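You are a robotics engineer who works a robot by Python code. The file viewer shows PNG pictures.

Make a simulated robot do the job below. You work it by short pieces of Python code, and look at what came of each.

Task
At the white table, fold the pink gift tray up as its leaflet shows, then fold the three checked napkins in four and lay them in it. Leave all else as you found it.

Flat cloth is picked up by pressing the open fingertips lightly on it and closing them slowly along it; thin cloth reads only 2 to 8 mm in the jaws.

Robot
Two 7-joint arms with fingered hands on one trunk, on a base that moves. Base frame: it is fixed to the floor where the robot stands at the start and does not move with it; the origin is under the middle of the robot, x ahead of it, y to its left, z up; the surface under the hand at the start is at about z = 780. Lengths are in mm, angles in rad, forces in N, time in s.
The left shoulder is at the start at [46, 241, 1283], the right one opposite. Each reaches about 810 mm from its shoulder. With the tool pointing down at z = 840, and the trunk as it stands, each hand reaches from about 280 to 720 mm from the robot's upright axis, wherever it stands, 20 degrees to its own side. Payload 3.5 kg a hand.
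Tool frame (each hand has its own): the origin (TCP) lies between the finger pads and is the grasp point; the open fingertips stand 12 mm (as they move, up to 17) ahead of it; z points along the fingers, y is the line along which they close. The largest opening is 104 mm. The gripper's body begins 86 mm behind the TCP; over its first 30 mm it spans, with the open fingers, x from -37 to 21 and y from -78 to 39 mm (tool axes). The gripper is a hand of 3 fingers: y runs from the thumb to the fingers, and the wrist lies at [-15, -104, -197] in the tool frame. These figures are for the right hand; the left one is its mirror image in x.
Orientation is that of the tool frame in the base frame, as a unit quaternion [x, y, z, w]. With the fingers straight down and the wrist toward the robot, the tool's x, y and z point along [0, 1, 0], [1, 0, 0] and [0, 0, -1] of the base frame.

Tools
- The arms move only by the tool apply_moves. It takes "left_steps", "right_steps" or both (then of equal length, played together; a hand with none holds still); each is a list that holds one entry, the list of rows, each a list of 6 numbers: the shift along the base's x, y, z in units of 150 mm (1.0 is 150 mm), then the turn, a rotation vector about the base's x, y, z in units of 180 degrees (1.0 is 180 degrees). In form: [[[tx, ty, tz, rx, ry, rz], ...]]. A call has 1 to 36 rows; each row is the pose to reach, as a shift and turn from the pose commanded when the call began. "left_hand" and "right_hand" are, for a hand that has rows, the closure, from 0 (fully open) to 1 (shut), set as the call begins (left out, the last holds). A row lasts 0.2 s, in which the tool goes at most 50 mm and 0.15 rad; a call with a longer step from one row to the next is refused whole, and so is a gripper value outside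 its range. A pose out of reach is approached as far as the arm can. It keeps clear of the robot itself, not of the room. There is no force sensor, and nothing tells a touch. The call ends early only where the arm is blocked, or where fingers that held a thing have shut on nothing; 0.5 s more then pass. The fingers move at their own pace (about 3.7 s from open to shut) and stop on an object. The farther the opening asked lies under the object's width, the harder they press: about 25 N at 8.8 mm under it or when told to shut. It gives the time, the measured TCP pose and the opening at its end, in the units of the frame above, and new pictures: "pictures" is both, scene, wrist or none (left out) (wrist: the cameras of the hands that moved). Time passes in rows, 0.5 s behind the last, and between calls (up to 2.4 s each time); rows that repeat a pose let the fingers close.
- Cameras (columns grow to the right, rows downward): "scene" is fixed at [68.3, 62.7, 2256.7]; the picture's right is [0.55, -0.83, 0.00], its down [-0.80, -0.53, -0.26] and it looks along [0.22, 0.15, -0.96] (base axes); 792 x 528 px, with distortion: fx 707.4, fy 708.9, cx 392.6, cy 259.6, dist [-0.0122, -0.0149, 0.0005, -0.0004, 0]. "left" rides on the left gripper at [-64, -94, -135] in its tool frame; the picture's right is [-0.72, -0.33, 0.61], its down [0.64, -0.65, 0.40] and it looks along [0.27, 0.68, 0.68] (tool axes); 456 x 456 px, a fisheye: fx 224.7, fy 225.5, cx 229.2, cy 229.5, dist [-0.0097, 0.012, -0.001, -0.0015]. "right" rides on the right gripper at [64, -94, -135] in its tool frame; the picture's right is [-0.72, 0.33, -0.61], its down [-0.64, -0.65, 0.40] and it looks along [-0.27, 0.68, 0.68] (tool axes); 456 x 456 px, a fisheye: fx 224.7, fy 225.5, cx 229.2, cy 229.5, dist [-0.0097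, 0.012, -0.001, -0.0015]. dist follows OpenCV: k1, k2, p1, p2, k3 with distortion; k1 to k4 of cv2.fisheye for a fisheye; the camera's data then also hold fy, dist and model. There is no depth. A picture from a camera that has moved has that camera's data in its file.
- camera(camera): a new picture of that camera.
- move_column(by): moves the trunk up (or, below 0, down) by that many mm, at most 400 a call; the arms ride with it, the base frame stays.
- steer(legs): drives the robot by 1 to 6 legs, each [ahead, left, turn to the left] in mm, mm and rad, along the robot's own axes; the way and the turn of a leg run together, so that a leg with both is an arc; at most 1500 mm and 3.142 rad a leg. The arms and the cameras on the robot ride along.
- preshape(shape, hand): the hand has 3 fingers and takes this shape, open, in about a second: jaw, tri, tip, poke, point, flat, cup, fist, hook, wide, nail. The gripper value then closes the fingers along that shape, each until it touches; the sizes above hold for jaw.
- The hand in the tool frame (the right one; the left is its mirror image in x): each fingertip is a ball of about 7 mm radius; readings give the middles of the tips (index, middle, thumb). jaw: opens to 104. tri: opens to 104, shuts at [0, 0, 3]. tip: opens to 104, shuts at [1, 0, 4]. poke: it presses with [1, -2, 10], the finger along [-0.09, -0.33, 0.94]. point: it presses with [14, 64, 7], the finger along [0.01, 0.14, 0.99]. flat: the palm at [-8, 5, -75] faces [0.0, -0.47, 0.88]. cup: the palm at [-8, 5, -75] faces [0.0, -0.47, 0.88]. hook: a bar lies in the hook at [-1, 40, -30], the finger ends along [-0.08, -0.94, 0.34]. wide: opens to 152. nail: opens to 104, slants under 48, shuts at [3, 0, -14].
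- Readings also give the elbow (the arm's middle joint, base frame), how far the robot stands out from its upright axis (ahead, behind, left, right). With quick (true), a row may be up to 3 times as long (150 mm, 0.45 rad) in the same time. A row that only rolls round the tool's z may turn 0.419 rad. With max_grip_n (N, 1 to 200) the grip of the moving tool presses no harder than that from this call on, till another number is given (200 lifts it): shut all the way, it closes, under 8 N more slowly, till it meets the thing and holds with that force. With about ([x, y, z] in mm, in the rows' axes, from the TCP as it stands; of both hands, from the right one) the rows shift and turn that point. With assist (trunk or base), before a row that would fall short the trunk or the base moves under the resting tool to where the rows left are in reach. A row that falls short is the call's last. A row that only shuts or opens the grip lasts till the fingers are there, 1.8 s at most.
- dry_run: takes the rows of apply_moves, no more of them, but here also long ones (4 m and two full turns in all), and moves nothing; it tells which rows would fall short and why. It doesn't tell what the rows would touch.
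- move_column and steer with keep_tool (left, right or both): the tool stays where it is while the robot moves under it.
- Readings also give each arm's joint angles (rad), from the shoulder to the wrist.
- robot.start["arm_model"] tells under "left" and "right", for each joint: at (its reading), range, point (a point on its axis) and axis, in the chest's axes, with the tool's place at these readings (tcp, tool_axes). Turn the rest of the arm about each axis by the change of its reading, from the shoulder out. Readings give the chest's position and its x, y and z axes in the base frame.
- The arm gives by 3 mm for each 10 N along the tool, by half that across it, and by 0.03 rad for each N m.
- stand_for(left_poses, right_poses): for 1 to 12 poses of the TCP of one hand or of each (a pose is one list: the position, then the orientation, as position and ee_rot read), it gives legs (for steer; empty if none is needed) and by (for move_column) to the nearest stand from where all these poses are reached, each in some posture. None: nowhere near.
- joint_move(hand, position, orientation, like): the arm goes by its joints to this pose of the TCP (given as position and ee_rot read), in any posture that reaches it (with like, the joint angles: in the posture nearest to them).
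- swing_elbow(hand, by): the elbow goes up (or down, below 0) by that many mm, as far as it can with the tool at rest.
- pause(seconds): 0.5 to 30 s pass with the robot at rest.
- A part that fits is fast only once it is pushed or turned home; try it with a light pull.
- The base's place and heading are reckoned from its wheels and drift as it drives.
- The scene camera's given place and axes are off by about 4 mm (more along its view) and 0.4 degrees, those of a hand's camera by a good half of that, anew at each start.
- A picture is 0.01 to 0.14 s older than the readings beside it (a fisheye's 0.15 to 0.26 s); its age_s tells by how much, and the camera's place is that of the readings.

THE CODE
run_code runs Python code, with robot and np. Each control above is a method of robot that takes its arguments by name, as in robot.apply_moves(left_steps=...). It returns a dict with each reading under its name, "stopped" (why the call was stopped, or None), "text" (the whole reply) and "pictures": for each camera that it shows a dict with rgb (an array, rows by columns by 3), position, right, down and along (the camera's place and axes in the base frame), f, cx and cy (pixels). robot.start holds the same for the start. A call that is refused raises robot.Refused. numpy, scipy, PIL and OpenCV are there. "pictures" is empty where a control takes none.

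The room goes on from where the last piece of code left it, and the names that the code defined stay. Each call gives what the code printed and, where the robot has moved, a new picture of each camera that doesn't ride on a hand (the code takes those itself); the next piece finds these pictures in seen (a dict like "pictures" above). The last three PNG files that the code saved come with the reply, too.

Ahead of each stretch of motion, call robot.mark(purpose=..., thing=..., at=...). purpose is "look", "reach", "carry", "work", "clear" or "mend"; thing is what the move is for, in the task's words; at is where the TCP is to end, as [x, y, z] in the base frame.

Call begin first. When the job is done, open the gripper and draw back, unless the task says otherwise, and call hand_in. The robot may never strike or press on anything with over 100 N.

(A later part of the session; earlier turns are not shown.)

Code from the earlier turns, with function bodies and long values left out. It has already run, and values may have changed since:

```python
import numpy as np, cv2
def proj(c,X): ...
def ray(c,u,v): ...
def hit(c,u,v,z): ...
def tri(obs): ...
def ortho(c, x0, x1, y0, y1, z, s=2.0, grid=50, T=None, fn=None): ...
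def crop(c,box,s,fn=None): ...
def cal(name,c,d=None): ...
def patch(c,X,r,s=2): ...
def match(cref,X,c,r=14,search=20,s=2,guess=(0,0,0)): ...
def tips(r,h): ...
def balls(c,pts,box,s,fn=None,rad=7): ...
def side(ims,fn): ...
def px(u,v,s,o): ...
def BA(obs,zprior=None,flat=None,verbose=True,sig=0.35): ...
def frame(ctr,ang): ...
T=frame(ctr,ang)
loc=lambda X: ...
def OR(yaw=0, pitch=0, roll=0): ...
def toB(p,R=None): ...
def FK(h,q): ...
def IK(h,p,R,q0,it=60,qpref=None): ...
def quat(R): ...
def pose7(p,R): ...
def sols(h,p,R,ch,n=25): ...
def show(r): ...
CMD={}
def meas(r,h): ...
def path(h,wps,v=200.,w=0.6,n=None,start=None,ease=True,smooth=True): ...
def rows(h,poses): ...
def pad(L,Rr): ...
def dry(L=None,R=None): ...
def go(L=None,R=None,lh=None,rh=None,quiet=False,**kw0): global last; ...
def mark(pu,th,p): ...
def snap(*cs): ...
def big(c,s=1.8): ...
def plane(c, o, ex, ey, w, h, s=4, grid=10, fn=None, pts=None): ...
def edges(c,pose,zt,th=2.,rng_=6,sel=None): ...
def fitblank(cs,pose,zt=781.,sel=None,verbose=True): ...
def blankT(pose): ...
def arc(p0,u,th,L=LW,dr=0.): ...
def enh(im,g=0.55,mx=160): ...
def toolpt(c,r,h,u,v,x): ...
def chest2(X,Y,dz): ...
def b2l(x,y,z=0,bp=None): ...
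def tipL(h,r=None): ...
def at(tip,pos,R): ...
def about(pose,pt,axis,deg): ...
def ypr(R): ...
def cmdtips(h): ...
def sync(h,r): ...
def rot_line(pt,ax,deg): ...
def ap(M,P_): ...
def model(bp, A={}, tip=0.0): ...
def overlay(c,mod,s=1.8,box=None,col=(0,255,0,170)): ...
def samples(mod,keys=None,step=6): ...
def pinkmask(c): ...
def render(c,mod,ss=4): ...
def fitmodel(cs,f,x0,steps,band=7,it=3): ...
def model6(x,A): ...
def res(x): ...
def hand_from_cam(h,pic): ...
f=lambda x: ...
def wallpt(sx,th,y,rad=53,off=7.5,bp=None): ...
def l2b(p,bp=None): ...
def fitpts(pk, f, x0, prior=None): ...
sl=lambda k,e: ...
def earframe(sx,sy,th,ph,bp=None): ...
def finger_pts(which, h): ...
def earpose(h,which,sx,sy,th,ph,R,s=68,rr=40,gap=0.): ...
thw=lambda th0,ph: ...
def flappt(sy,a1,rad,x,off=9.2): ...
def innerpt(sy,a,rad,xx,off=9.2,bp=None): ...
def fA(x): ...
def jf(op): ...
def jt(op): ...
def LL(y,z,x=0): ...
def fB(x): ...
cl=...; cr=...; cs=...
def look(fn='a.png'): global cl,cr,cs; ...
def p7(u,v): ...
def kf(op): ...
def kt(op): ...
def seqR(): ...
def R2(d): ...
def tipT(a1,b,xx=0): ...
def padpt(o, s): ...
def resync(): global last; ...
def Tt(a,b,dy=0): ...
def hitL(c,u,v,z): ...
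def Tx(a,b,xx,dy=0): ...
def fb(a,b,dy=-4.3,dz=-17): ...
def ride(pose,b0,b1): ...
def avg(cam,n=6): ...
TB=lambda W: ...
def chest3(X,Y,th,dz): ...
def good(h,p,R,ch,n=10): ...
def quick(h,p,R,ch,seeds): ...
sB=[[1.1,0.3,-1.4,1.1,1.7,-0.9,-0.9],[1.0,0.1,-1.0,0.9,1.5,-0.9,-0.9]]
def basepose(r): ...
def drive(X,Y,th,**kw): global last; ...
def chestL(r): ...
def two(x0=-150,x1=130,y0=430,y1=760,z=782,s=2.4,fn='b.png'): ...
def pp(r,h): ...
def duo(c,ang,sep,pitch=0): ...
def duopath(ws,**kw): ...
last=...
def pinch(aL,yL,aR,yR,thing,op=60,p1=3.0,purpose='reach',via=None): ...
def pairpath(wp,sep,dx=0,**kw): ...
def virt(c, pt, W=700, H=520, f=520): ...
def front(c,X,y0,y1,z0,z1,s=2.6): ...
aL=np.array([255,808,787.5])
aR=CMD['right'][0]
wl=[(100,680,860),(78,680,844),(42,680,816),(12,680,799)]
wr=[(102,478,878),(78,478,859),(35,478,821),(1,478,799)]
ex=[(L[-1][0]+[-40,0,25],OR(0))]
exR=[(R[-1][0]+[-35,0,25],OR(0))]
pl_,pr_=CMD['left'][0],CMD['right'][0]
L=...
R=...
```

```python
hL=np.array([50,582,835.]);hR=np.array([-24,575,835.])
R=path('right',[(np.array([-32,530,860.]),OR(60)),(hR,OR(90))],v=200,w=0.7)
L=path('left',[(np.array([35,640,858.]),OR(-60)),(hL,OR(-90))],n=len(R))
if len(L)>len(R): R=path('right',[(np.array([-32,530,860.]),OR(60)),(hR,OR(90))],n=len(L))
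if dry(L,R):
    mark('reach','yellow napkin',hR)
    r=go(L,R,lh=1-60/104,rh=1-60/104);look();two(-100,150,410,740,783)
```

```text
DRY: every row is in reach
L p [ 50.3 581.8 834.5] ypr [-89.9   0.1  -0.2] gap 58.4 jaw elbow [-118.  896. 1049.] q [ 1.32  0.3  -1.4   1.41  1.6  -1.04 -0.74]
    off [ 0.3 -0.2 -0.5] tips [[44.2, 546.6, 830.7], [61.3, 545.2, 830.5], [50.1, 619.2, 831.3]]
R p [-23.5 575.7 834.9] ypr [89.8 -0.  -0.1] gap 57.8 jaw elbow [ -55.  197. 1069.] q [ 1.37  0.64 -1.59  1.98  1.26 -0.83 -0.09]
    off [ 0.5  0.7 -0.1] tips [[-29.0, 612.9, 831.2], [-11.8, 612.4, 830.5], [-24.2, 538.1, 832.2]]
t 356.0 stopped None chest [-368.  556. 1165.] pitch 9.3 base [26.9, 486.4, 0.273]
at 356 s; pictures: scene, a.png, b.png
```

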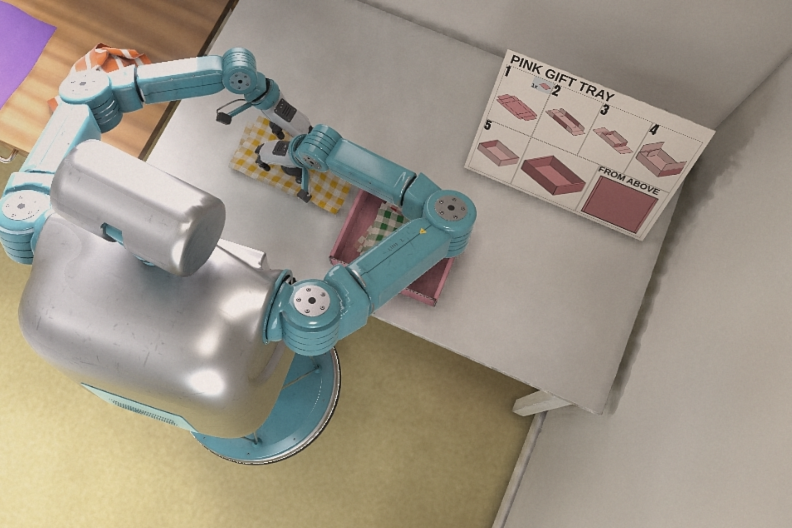

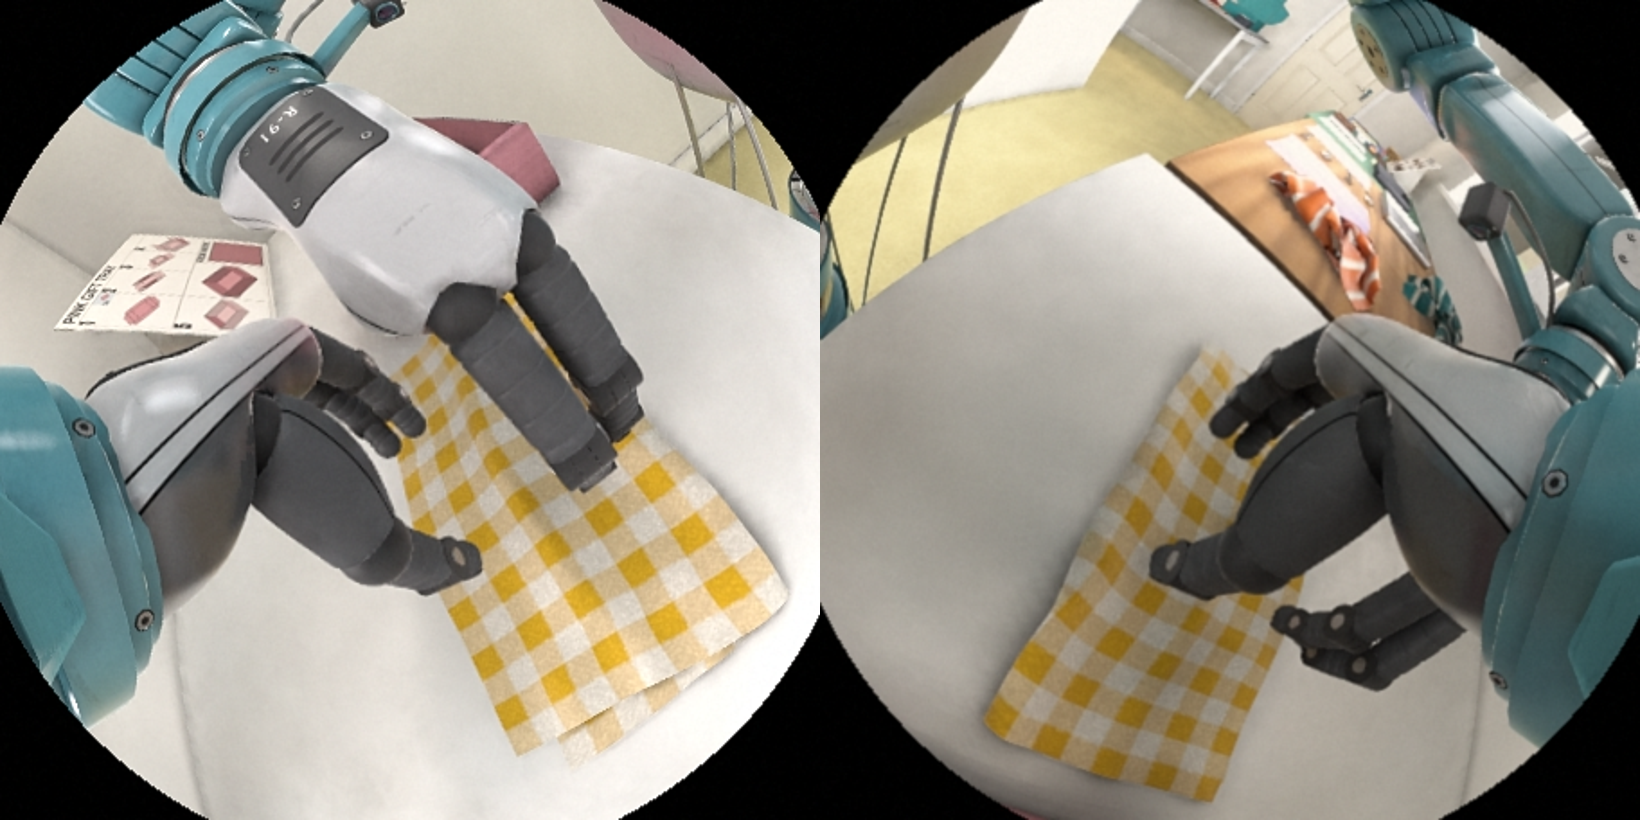

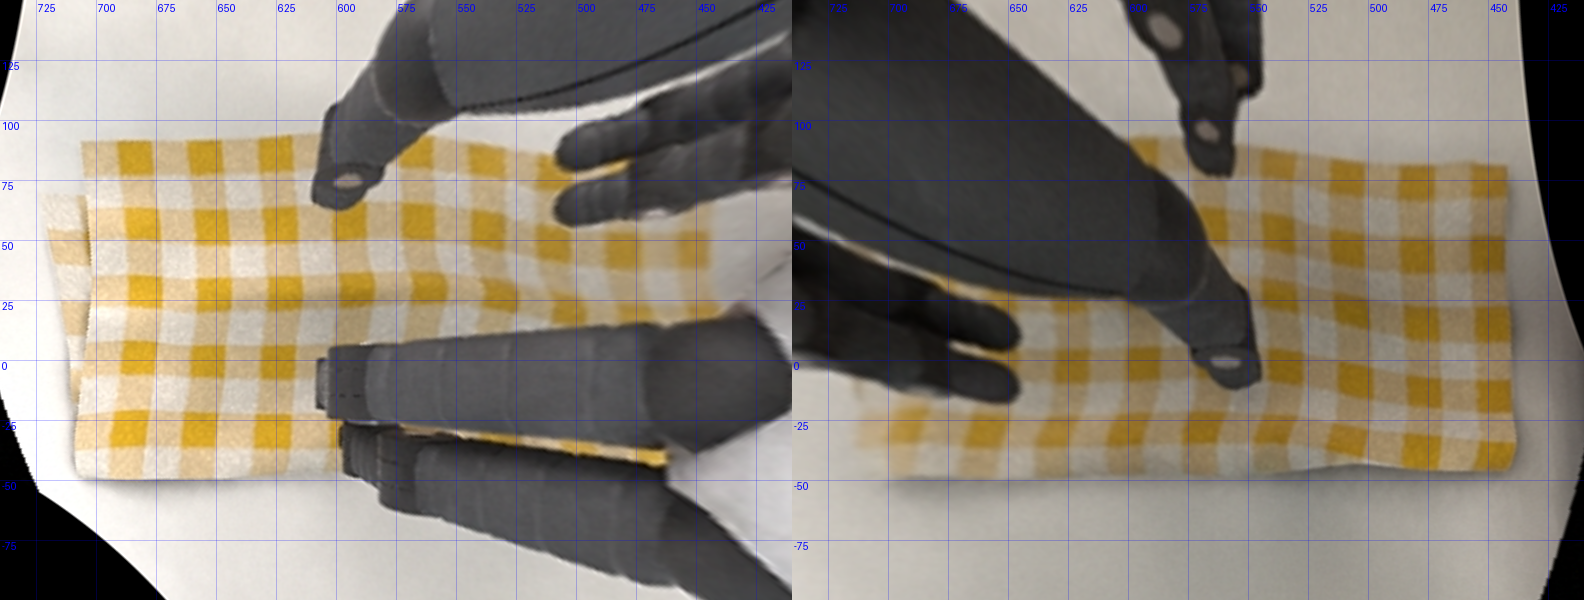

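```python
aL=np.array([50,578,788.5]);aR=np.array([-25,577,788.5])
r=pinch(aL,-90,aR,90,'yellow napkin');look();two(-100,150,410,740,783)
```

```text
DRY: every row is in reach
L p [ 50.4 577.  792.1] ypr [-89.9   0.7   0.3] gap 58.7 jaw elbow [-124.  886. 1029.] q [ 1.26  0.27 -1.43  1.33  1.59 -0.97 -0.83]
    off [ 0.4 -1.   3.6] tips [[44.4, 541.7, 788.6], [61.5, 540.3, 788.6], [50.3, 615.5, 788.4]]
R p [-25.3 578.4 792.3] ypr [90.2  0.9  0. ] gap 58.2 jaw elbow [ -61.  203. 1050.] q [ 1.3   0.61 -1.64  1.9   1.22 -0.74 -0.15]
    off [-0.3  1.4  3.8] tips [[-31.2, 615.6, 789.2], [-14.0, 615.2, 788.5], [-24.8, 539.5, 788.6]]
t 357.8 stopped None chest [-369.  556. 1165.] pitch 9.3 base [26.9, 486.4, 0.272]
[[-6.1, 35.2, 3.9], [11.0, 36.7, 4.0], [-0.1, -38.6, 3.2]] [[5.7, 37.2, 3.7], [-11.5, 36.7, 4.4], [-0.4, -38.9, 3.1]]
L p [ 50.  576.3 792.2] ypr [-89.9   2.9   0.3] gap 0.0 jaw elbow [-128.  889. 1025.] q [ 1.24  0.29 -1.41  1.33  1.62 -0.95 -0.86]
    off [ 0.  -1.7  3.7] tips [[44.1, 577.3, 790.2], [61.4, 580.8, 790.0], [50.7, 591.0, 789.6]]
R p [-24.1 577.8 791.9] ypr [90.2  2.8 -0.3] gap 0.0 jaw elbow [ -64.  197. 1047.] q [ 1.28  0.63 -1.64  1.9   1.23 -0.7  -0.18]
    off [0.9 0.8 3.4] tips [[-28.8, 572.8, 790.6], [-14.2, 573.9, 790.3], [-23.8, 560.5, 788.2]]
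t 362.9 stopped None chest [-369.  556. 1165.] pitch 9.3 base [26.9, 486.4, 0.273]
[[-5.9, -1.1, 1.9], [11.4, -4.6, 2.0], [0.7, -14.8, 1.9]] [[4.7, -5.0, 1.0], [-9.9, -4.0, 1.5], [-0.2, -17.5, 2.8]]
at 363 s; pictures: scene, a.png, b.png
```

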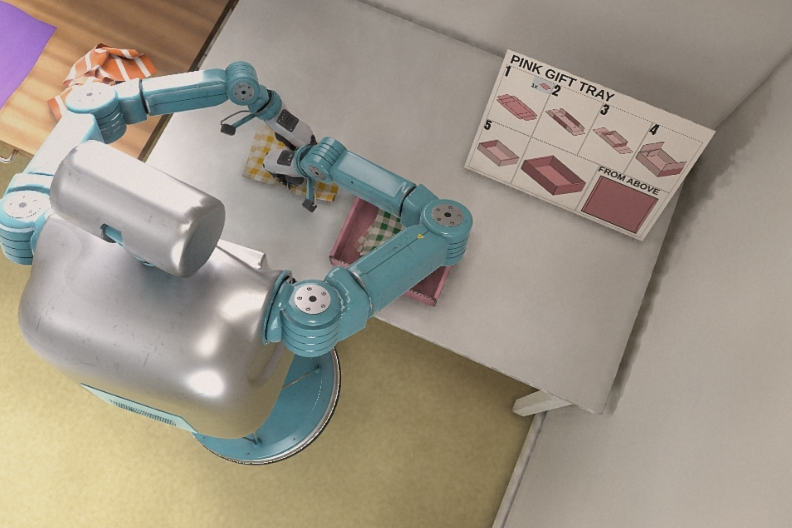

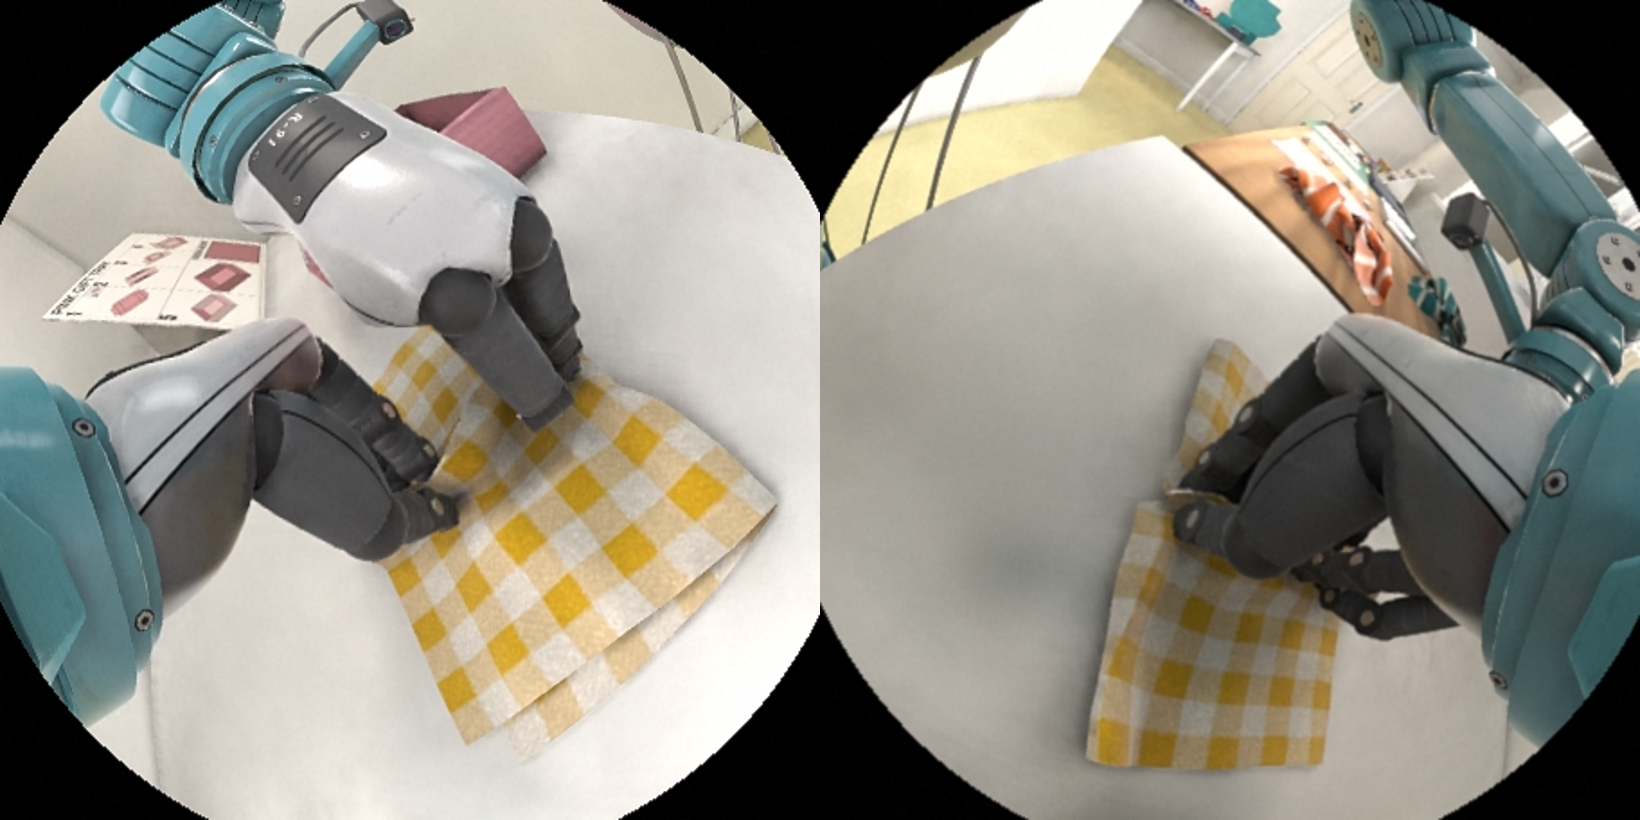

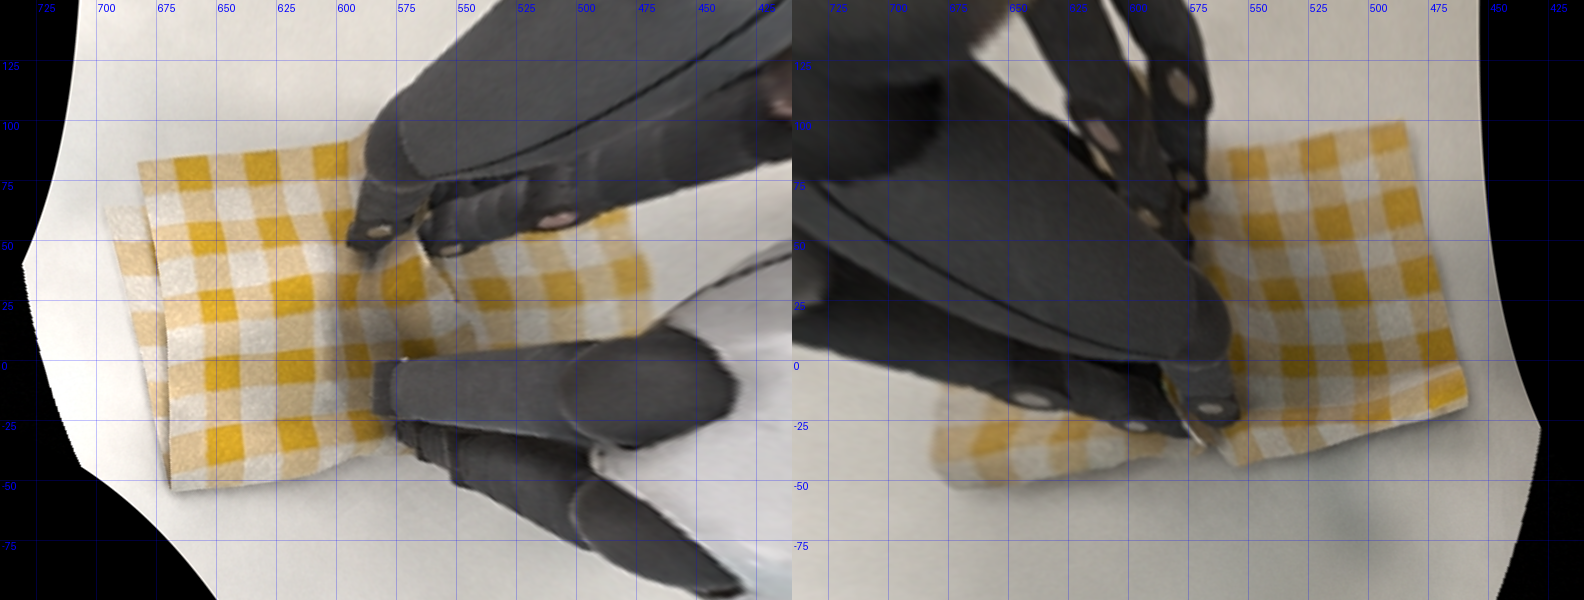

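```python
gL,gR=pp(last,'left'),pp(last,'right');print(gL,gR)
L,R=duopath([((13,576,806),6,76),((12,575,880),4,76),((5,560,960),7,76),((-5,540,1005),9,76)],v=130)
if dry(L,R):
    mark('work','yellow napkin',R[-1][0])
    r=go(L,R);look()
    c_=chest3(-425,385,0,-118)
    for w in [((-46,205,1005),2.3,76),((-46,205,925),2.3,76),((-44,330,822),2.3,76)]:
        a,b2=duo(*w);print(w,quick('left',*a,c_,sB),quick('right',*b2,c_,sB+[[1.3,1.1,-1.3,2.2,1.5,-.9,-.4]]))
```

```text
[ 1.725 -8.825  1.925] [ -1.4   -11.      2.025]
DRY: every row is in reach
L p [  32.9  536.4 1006.9] ypr [-80.9  -0.    0. ] gap 0.0 jaw elbow [ -92.  885. 1142.] q [ 1.64  0.26 -1.32  1.62  1.63 -1.17 -0.22]
    off [ 0.7 -0.5 -0. ] tips [[26.9, 536.6, 1005.0], [43.4, 542.8, 1004.9], [31.2, 551.2, 1005.0]]
R p [ -45.4  544.6 1006.3] ypr [99.2  0.2 -0. ] gap 0.0 jaw elbow [ -54.  170. 1156.] q [ 1.68  0.74 -1.36  2.14  1.77 -1.1  -0.22]
    off [ 0.3 -0.1 -0.7] tips [[-50.2, 539.1, 1004.9], [-35.1, 544.0, 1004.2], [-42.2, 527.7, 1004.3]]
t 365.4 stopped None chest [-368.  556. 1165.] pitch 9.3 base [26.9, 486.5, 0.273]
((-46, 205, 1005), 2.3, 76) 0.32 0.19
((-46, 205, 925), 2.3, 76) 0.33 0.19
((-44, 330, 822), 2.3, 76) 0.73 0.37
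at 366 s; pictures: scene, a.png
```

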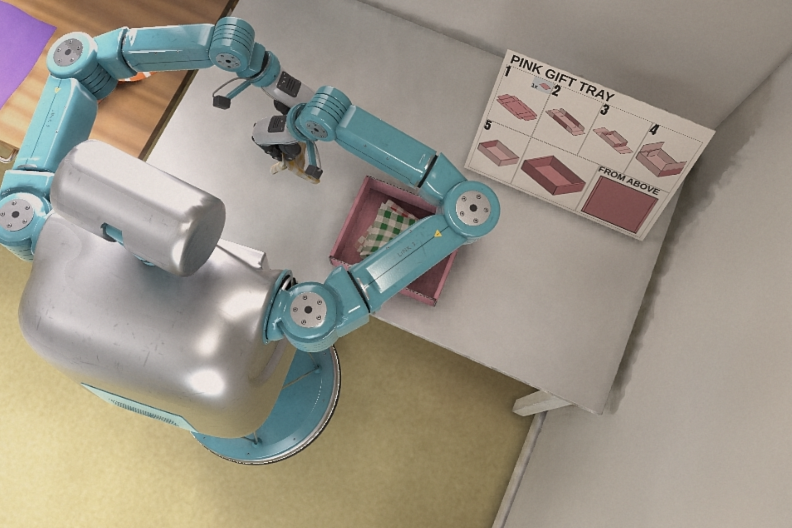

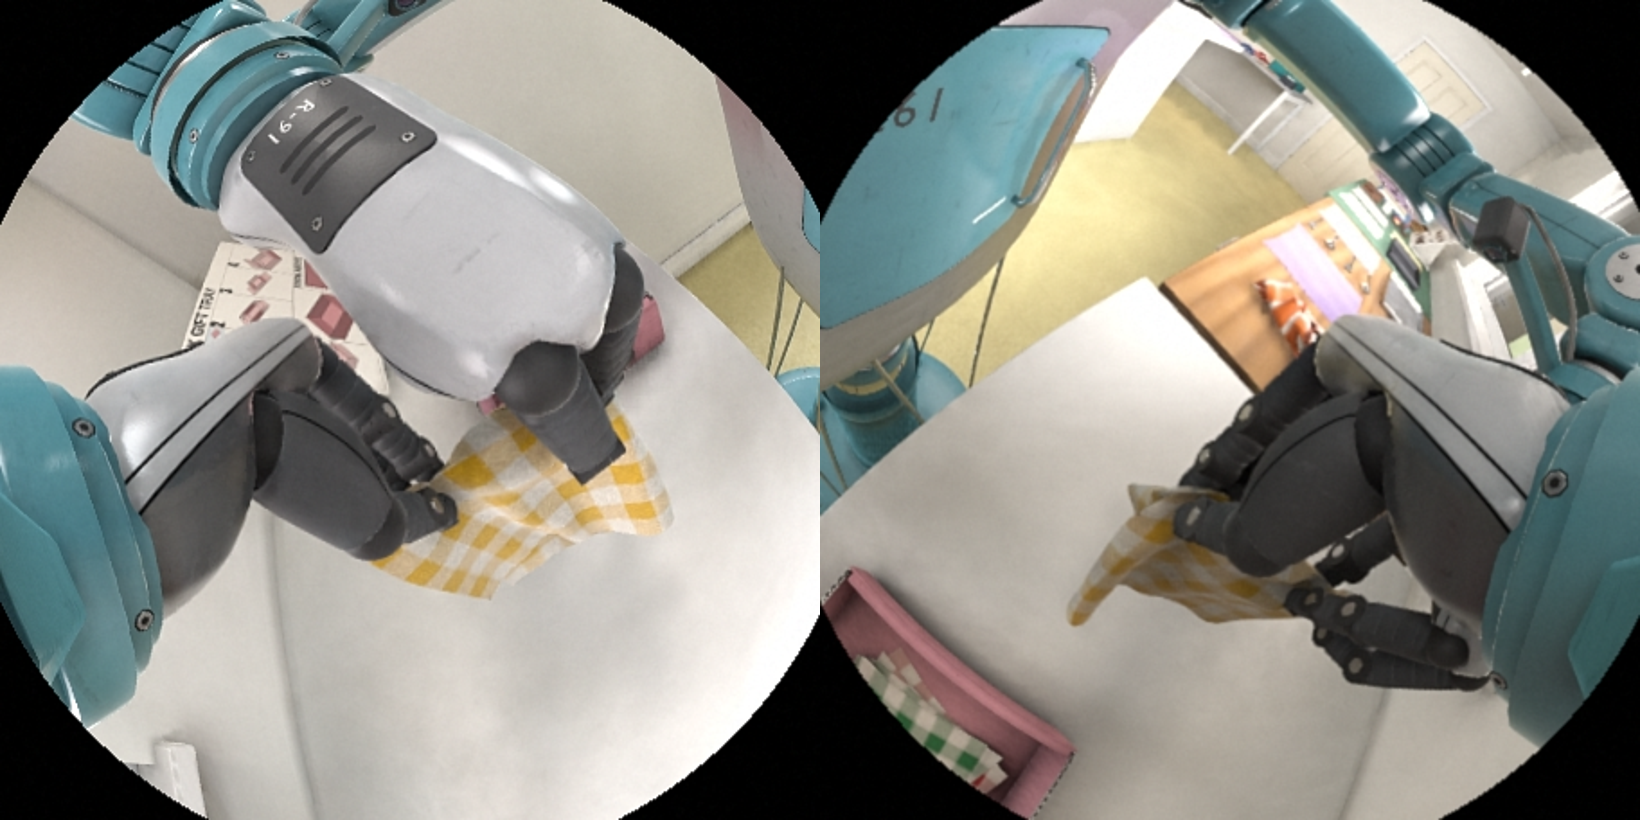

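```python
print([hitL(cl,u/1.8,v/1.8,900).round(0).tolist() for u,v in [(668,528),(490,598)]],[hitL(cr,(u-820)/1.8,v/1.8,900).round(0).tolist() for u,v in [(1075,622),(1210,622)]])
mark('carry','yellow napkin',[-52,325,1007])
r=drive(-430,385,0.5);look()
```

```text
[[-49.0, 581.0, 900.0], [70.0, 570.0, 900.0]] [[-27.0, 482.0, 900.0], [50.0, 541.0, 900.0]]
from [-429.7  548.9    7.6] leg [-1.19240e+01 -1.63424e+02 -1.24000e-01]
sync left [-0.5  0.7  0.2] [-88.3  -0.    0. ] [-88.3  -0.    0. ]
sync right [0.3 0.6 0.3] [91.8  0.2 -0. ] [91.8  0.2 -0. ]
L p [  28.2  318.5 1006.6] ypr [-88.3  -0.    0. ] gap 0.0 jaw elbow [ -50.  682. 1142.] q [ 1.64  0.26 -1.32  1.62  1.63 -1.17 -0.22]
    off [ 0.5 -0.7 -0.2] tips [[22.3, 319.5, 1004.7], [39.5, 323.5, 1004.6], [28.5, 333.4, 1004.7]]
R p [ -47.8  336.3 1006. ] ypr [91.8  0.2 -0. ] gap 0.0 jaw elbow [-104.  -33. 1156.] q [ 1.68  0.74 -1.37  2.14  1.77 -1.1  -0.22]
    off [-0.3 -0.6 -0.3] tips [[-53.3, 331.5, 1004.6], [-37.7, 334.4, 1003.9], [-46.9, 319.2, 1004.0]]
t 367.8 stopped None chest [-367.  389. 1165.] pitch 9.3 base [57.0, 333.7, 0.152]
[-421.2  393.4    0.7]
at 369 s; pictures: scene, a.png
```

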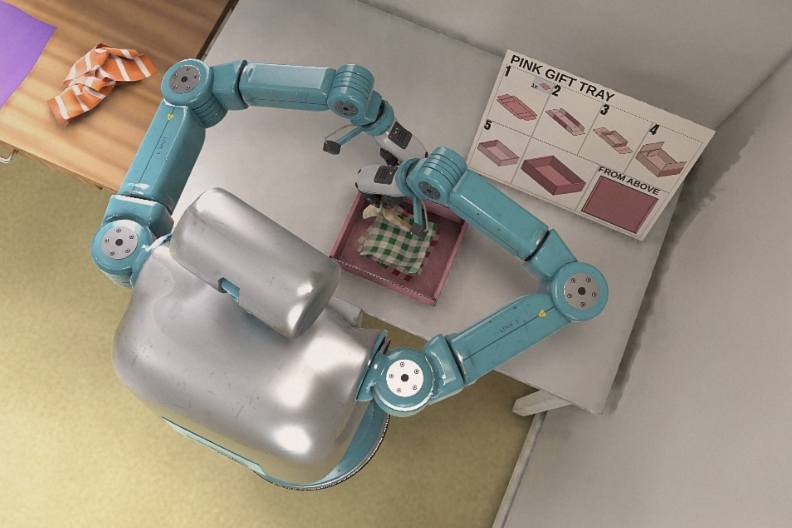

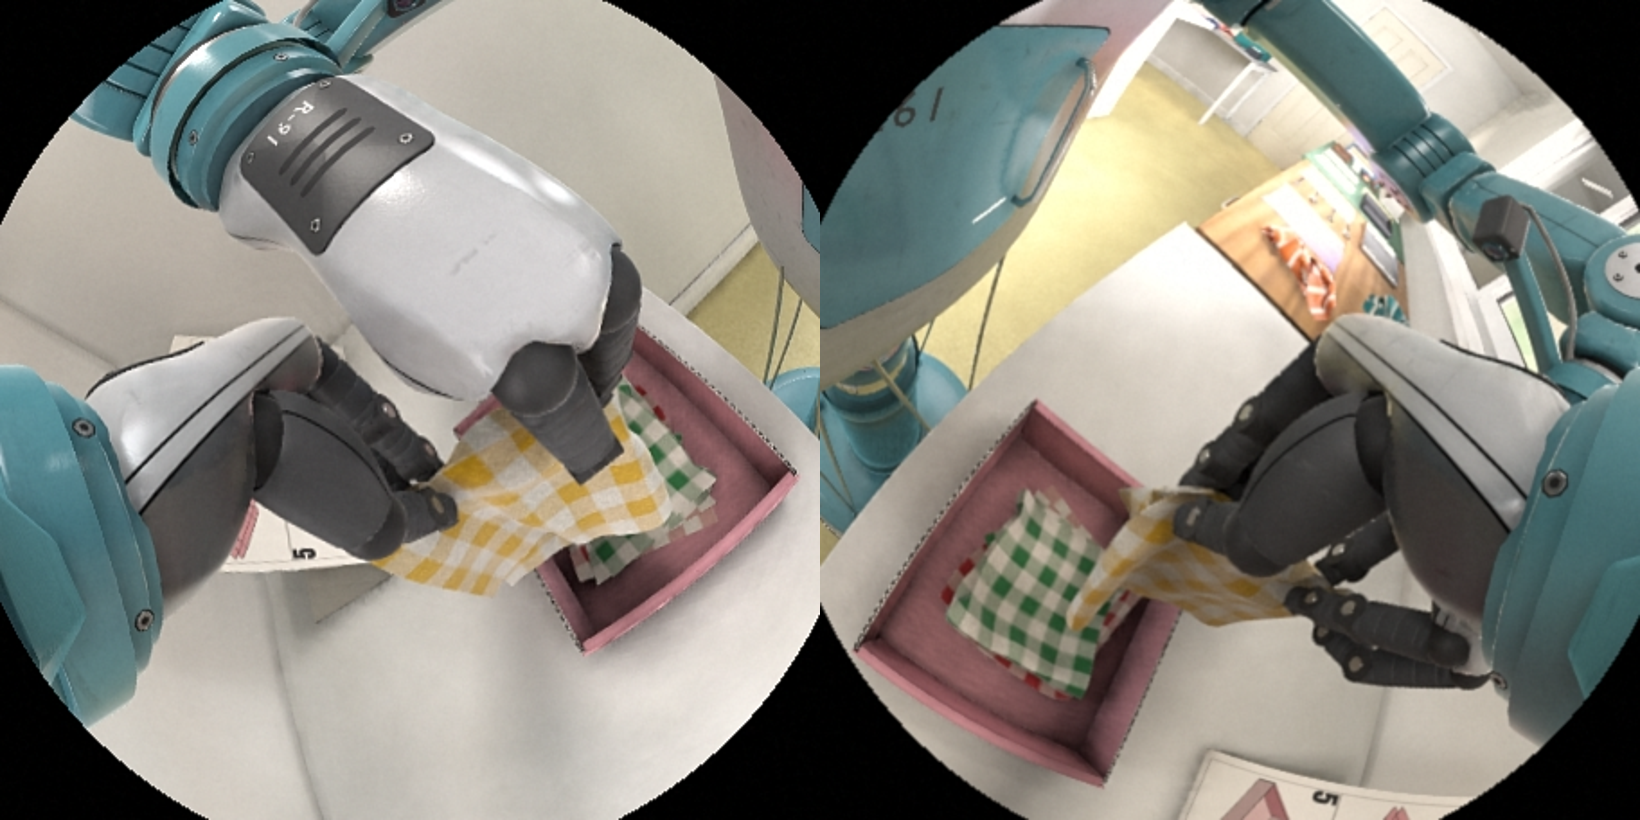

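```python
side([ortho(c,-175,80,140,440,847,s=1.8,grid=25,T=T) for c in (cl,cr,cs)],'a.png')
print([hitL(cl,u/1.8,v/1.8,900).round(0).tolist() for u,v in [(668,528),(497,596),(515,585)]],[hitL(cr,(u-820)/1.8,v/1.8,900).round(0).tolist() for u,v in [(1075,626),(1215,625)]])
```

```text
[[-48.0, 373.0, 900.0], [65.0, 348.0, 900.0], [50.0, 348.0, 900.0]] [[-36.0, 270.0, 900.0], [51.0, 321.0, 900.0]]
at 369 s; pictures: a.png
```

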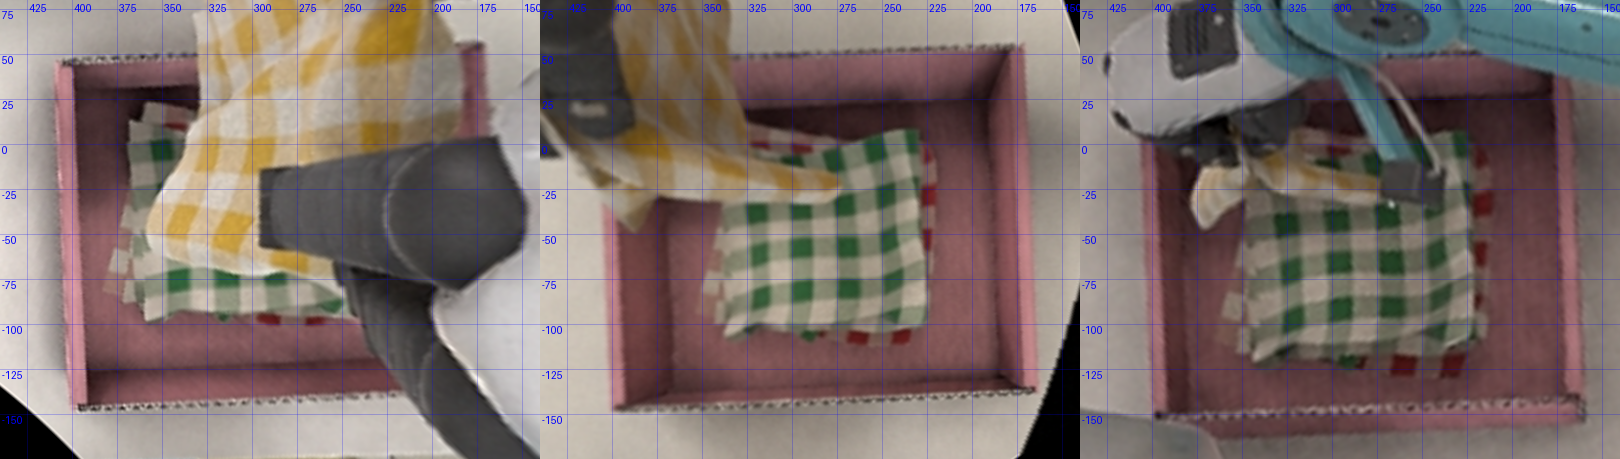

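```python
L,R=duopath([((-42,235,1000),2.2,76),((-50,195,960),2.2,76),((-50.5,192,914),2.2,76),((-52,232,896),2.2,76),((-53.5,274,866),2.2,76)],v=110)
if dry(L,R):
    mark('carry','yellow napkin',R[-1][0])
    r=go(L,R);look()
    side([crop(cl,(200,170,456,426),3.1),crop(cr,(80,160,330,410),3.2)],'b.png')
```

```text
DRY: every row is in reach
L p [-15.8 266.9 868.4] ypr [-87.9  -0.    0. ] gap 0.0 jaw elbow [ -55.  646. 1085.] q [ 1.48  0.14 -1.59  1.63  1.35 -0.88 -0.06]
    off [1.1 0.3 0.5] tips [[-21.8, 267.8, 866.5], [-4.6, 271.9, 866.4], [-15.7, 281.7, 866.5]]
R p [-93.2 284.5 867.9] ypr [92.3 -0.2  0.1] gap 0.0 jaw elbow [-163.  -82. 1089.] q [ 1.35  0.97 -1.52  2.3   1.44 -0.91 -0.34]
    off [ 0.1  1.  -0.1] tips [[-98.7, 281.2, 865.9], [-83.1, 282.7, 865.8], [-92.1, 267.4, 866.1]]
t 373.3 stopped None chest [-367.  389. 1165.] pitch 9.4 base [57.1, 333.2, 0.152]
at 373 s; pictures: scene, a.png, b.png
```

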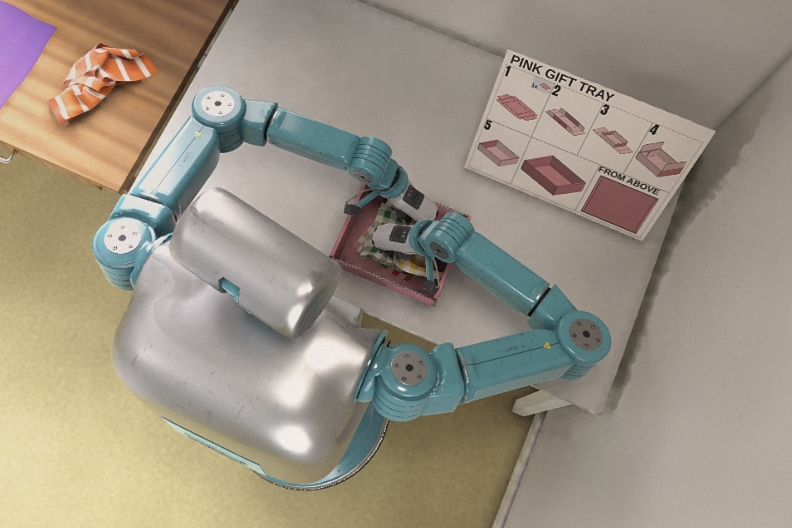

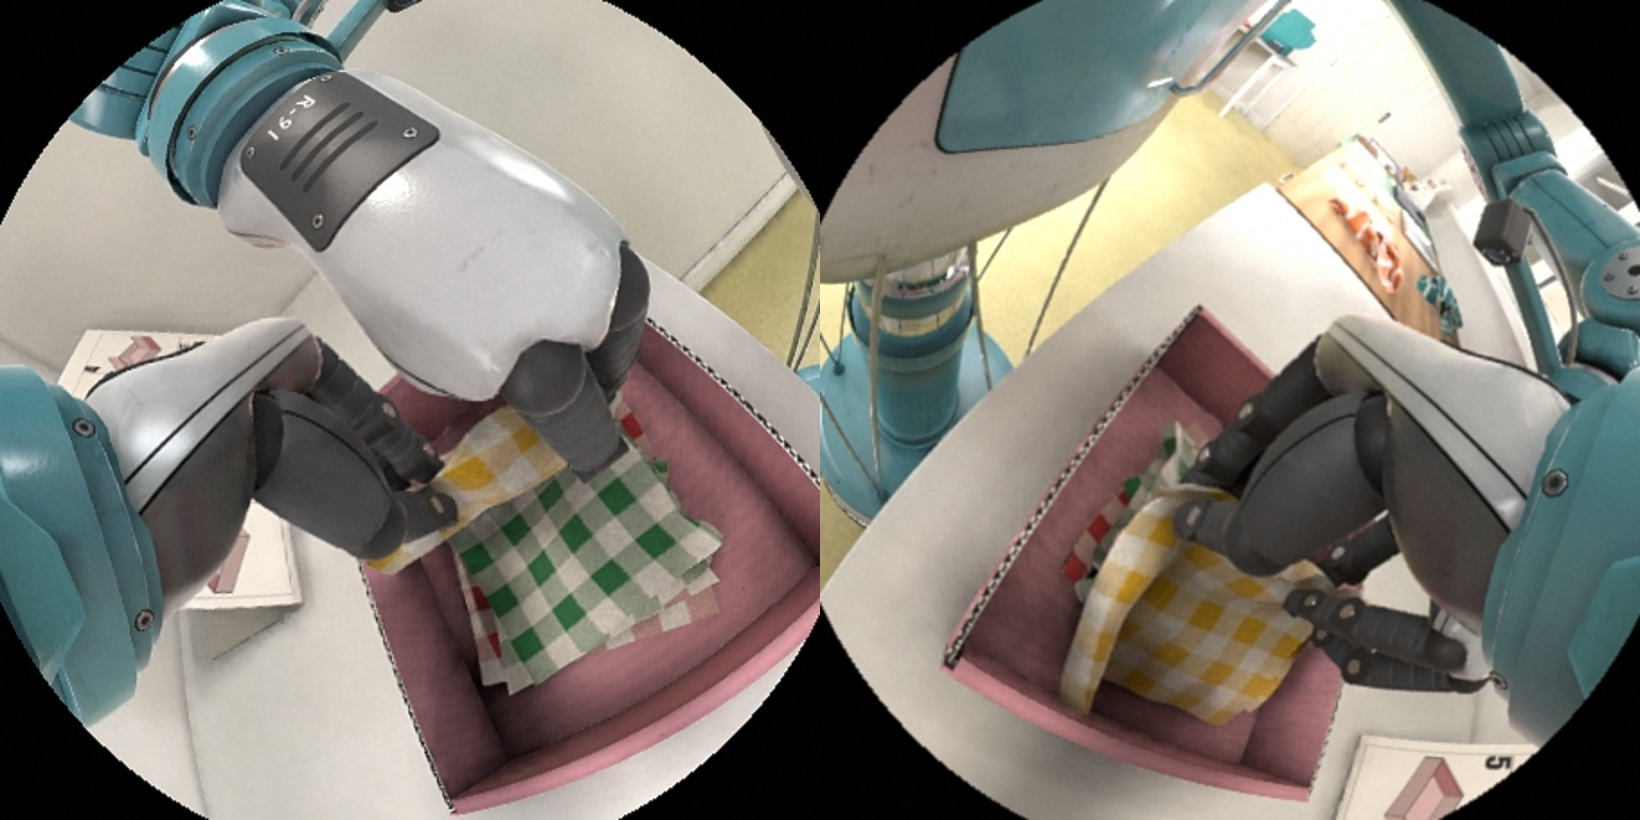

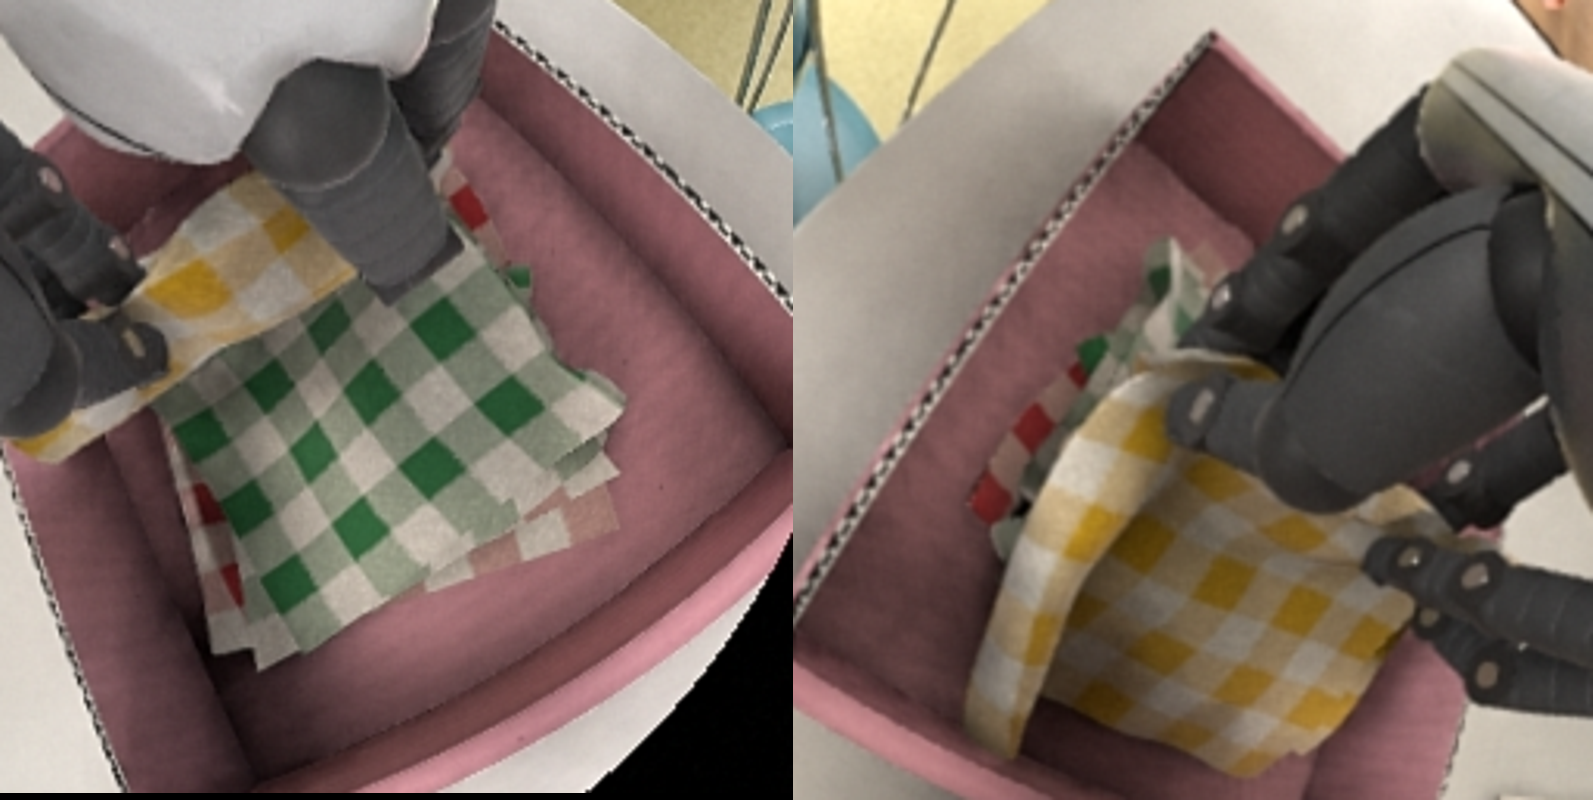

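```python
L,R=duopath([((-54.5,305,843),2.2,76),((-55.5,332,824),2.2,76)],v=80)
if dry(L,R):
    mark('carry','yellow napkin',R[-1][0])
    r=go(L,R);look();two(-170,80,160,430,815,2.9)
```

```text
DRY: every row is in reach
L p [-18.7 325.1 826.1] ypr [-87.9  -0.    0. ] gap 0.0 jaw elbow [ -71.  700. 1063.] q [ 1.4   0.32 -1.63  1.74  1.31 -0.82 -0.13]
    off [0.2 0.5 0.2] tips [[-24.7, 326.0, 824.2], [-7.5, 330.1, 824.1], [-18.5, 339.9, 824.2]]
R p [-95.4 342.  825.7] ypr [92.3 -0.3  0.1] gap 0.0 jaw elbow [-130.  -34. 1051.] q [ 1.26  0.74 -1.57  2.19  1.22 -0.89 -0.19]
    off [-0.1  0.5 -0.3] tips [[-100.9, 338.6, 823.7], [-85.2, 340.2, 823.6], [-94.3, 324.9, 823.9]]
t 374.8 stopped None chest [-367.  389. 1165.] pitch 9.4 base [57.1, 333.2, 0.152]
at 375 s; pictures: scene, a.png, b.png
```

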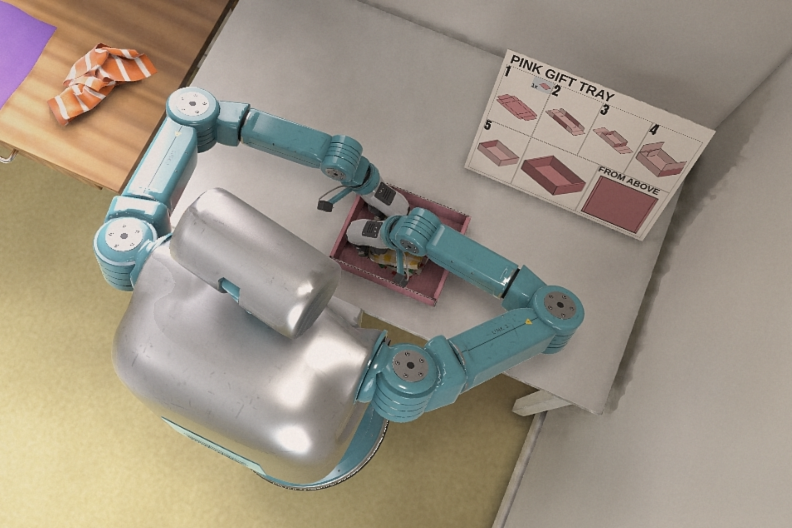

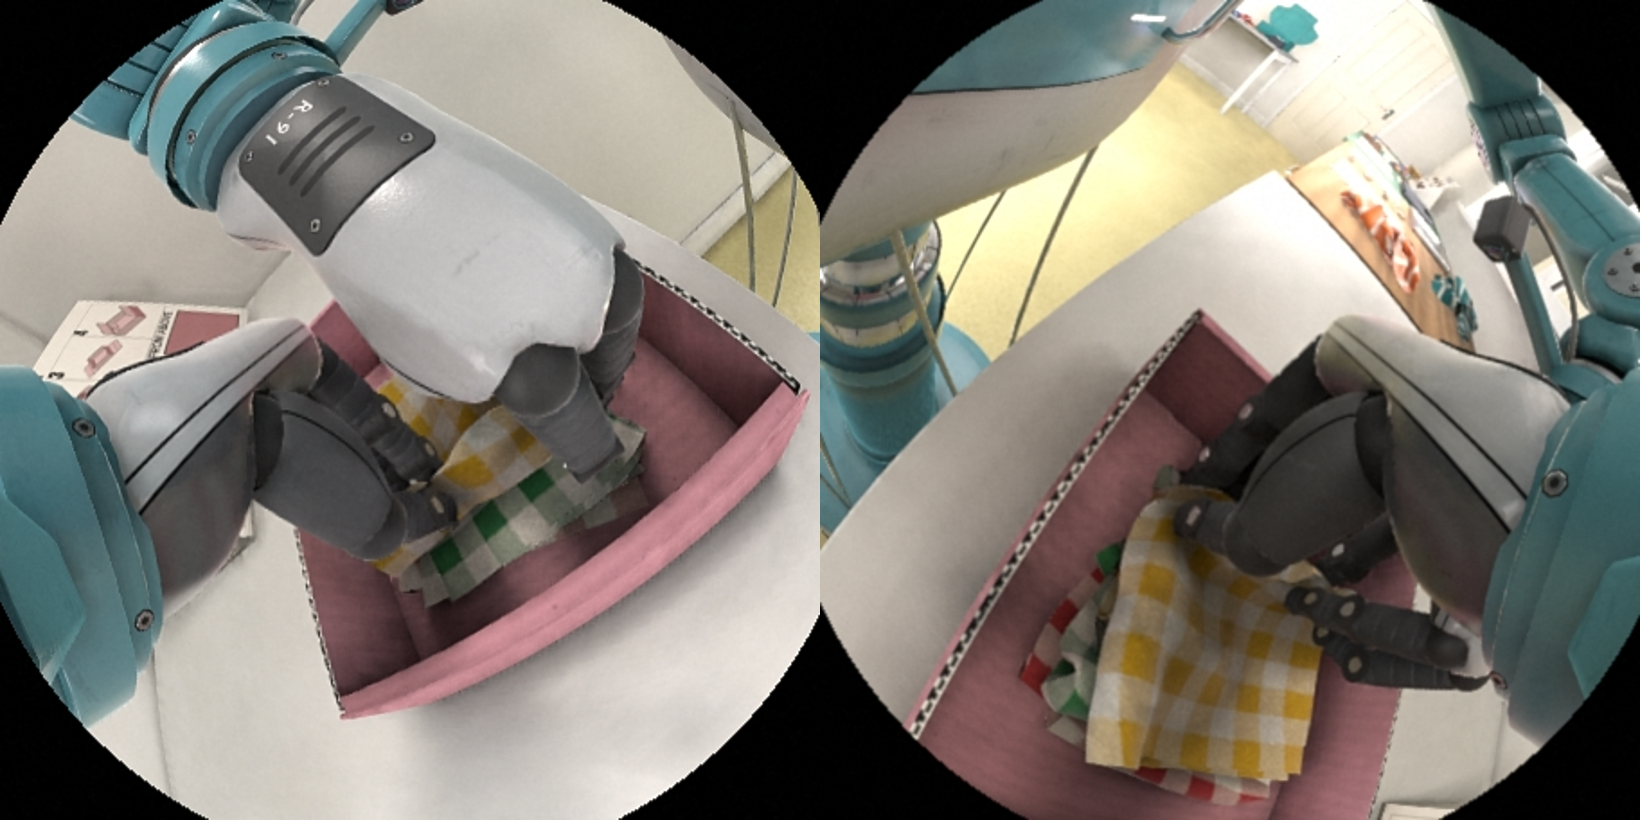

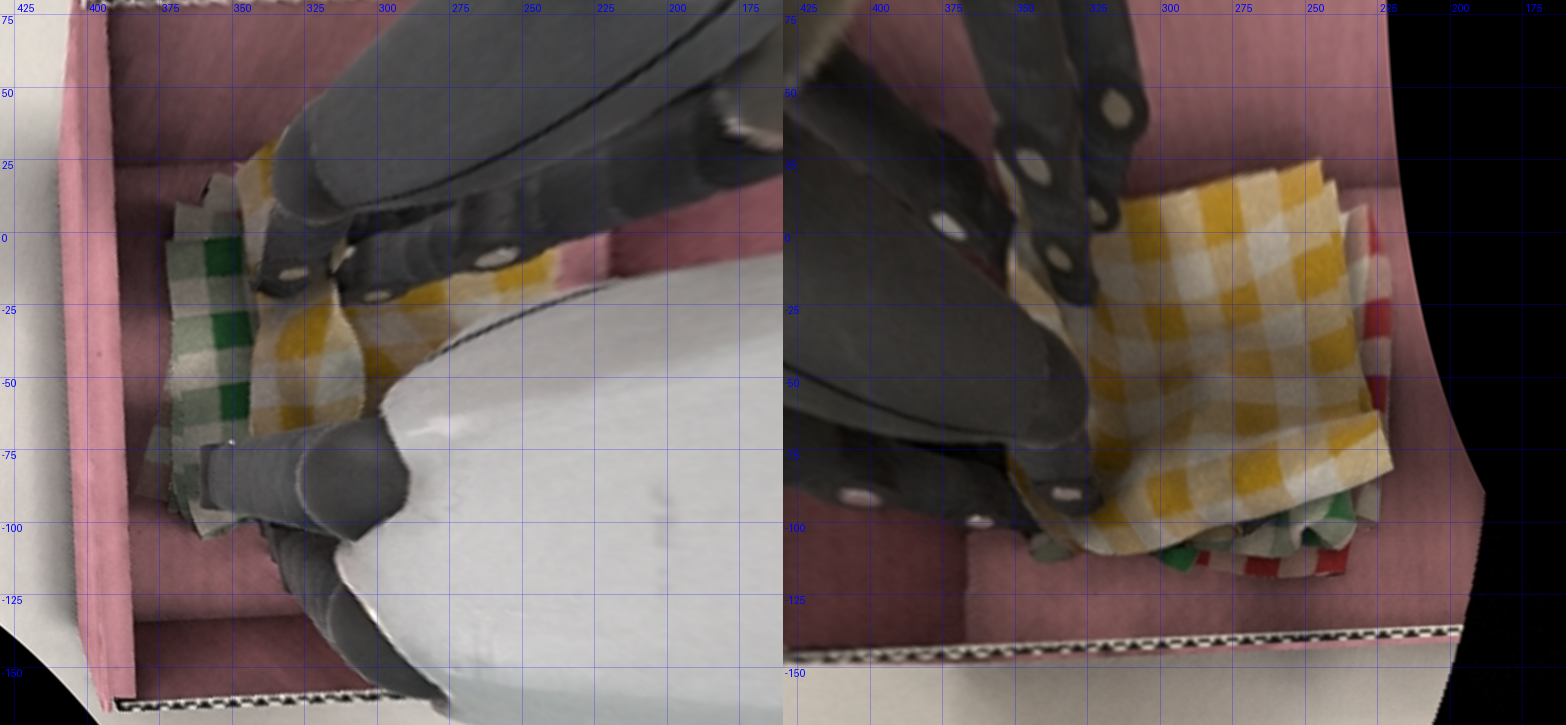

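```python
(pl_,RL_),(pr_,RR_)=CMD['left'],CMD['right']
L=[(pl_+[0,3,0],RL_)]+path('left',[(pl_+[0,20,4],RL_),(pl_+[0,36,16],RL_),(pl_+[0,42,42],RL_),(pl_+[15,55,80],RL_),(np.array([50,430,945.]),OR(-70))],v=130,start=(pl_+[0,3,0],RL_))
R=[(pr_+[0,1,0],RR_)]+path('right',[(pr_+[0,10,5],RR_),(pr_+[0,19,18],RR_),(pr_+[0,24,44],RR_),(pr_+[0,15,82],RR_),(np.array([-85,270,945.]),OR(78))],n=len(L)-1,start=(pr_+[0,1,0],RR_))
if dry(L,R):
    mark('clear','yellow napkin',R[-1][0])
    r=go(L,R,lh=1-24/104,rh=1-24/104);look();two(-170,80,160,430,820,2.9)
```

```text
DRY: every row is in reach
L p [ 50.7 430.4 945.1] ypr [-70.1   0.3   0.1] gap 25.6 jaw elbow [ -92.  787. 1135.] q [ 1.62  0.64 -1.5   1.87  1.48 -0.95  0.  ]
    off [0.7 0.4 0.1] tips [[51.4, 410.1, 940.8], [67.6, 416.5, 941.2], [43.8, 449.3, 941.8]]
R p [-85.6 270.6 944.8] ypr [77.8 -0.1  0.2] gap 23.0 jaw elbow [-178. -100. 1121.] q [ 1.45  1.06 -1.35  2.44  1.46 -1.01  0.  ]
    off [-0.6  0.6 -0.2] tips [[-87.5, 290.1, 940.3], [-71.1, 286.8, 939.7], [-89.9, 250.7, 941.2]]
t 377.4 stopped None chest [-367.  389. 1166.] pitch 9.3 base [57.1, 333.2, 0.152]
at 377 s; pictures: scene, a.png, b.png
```

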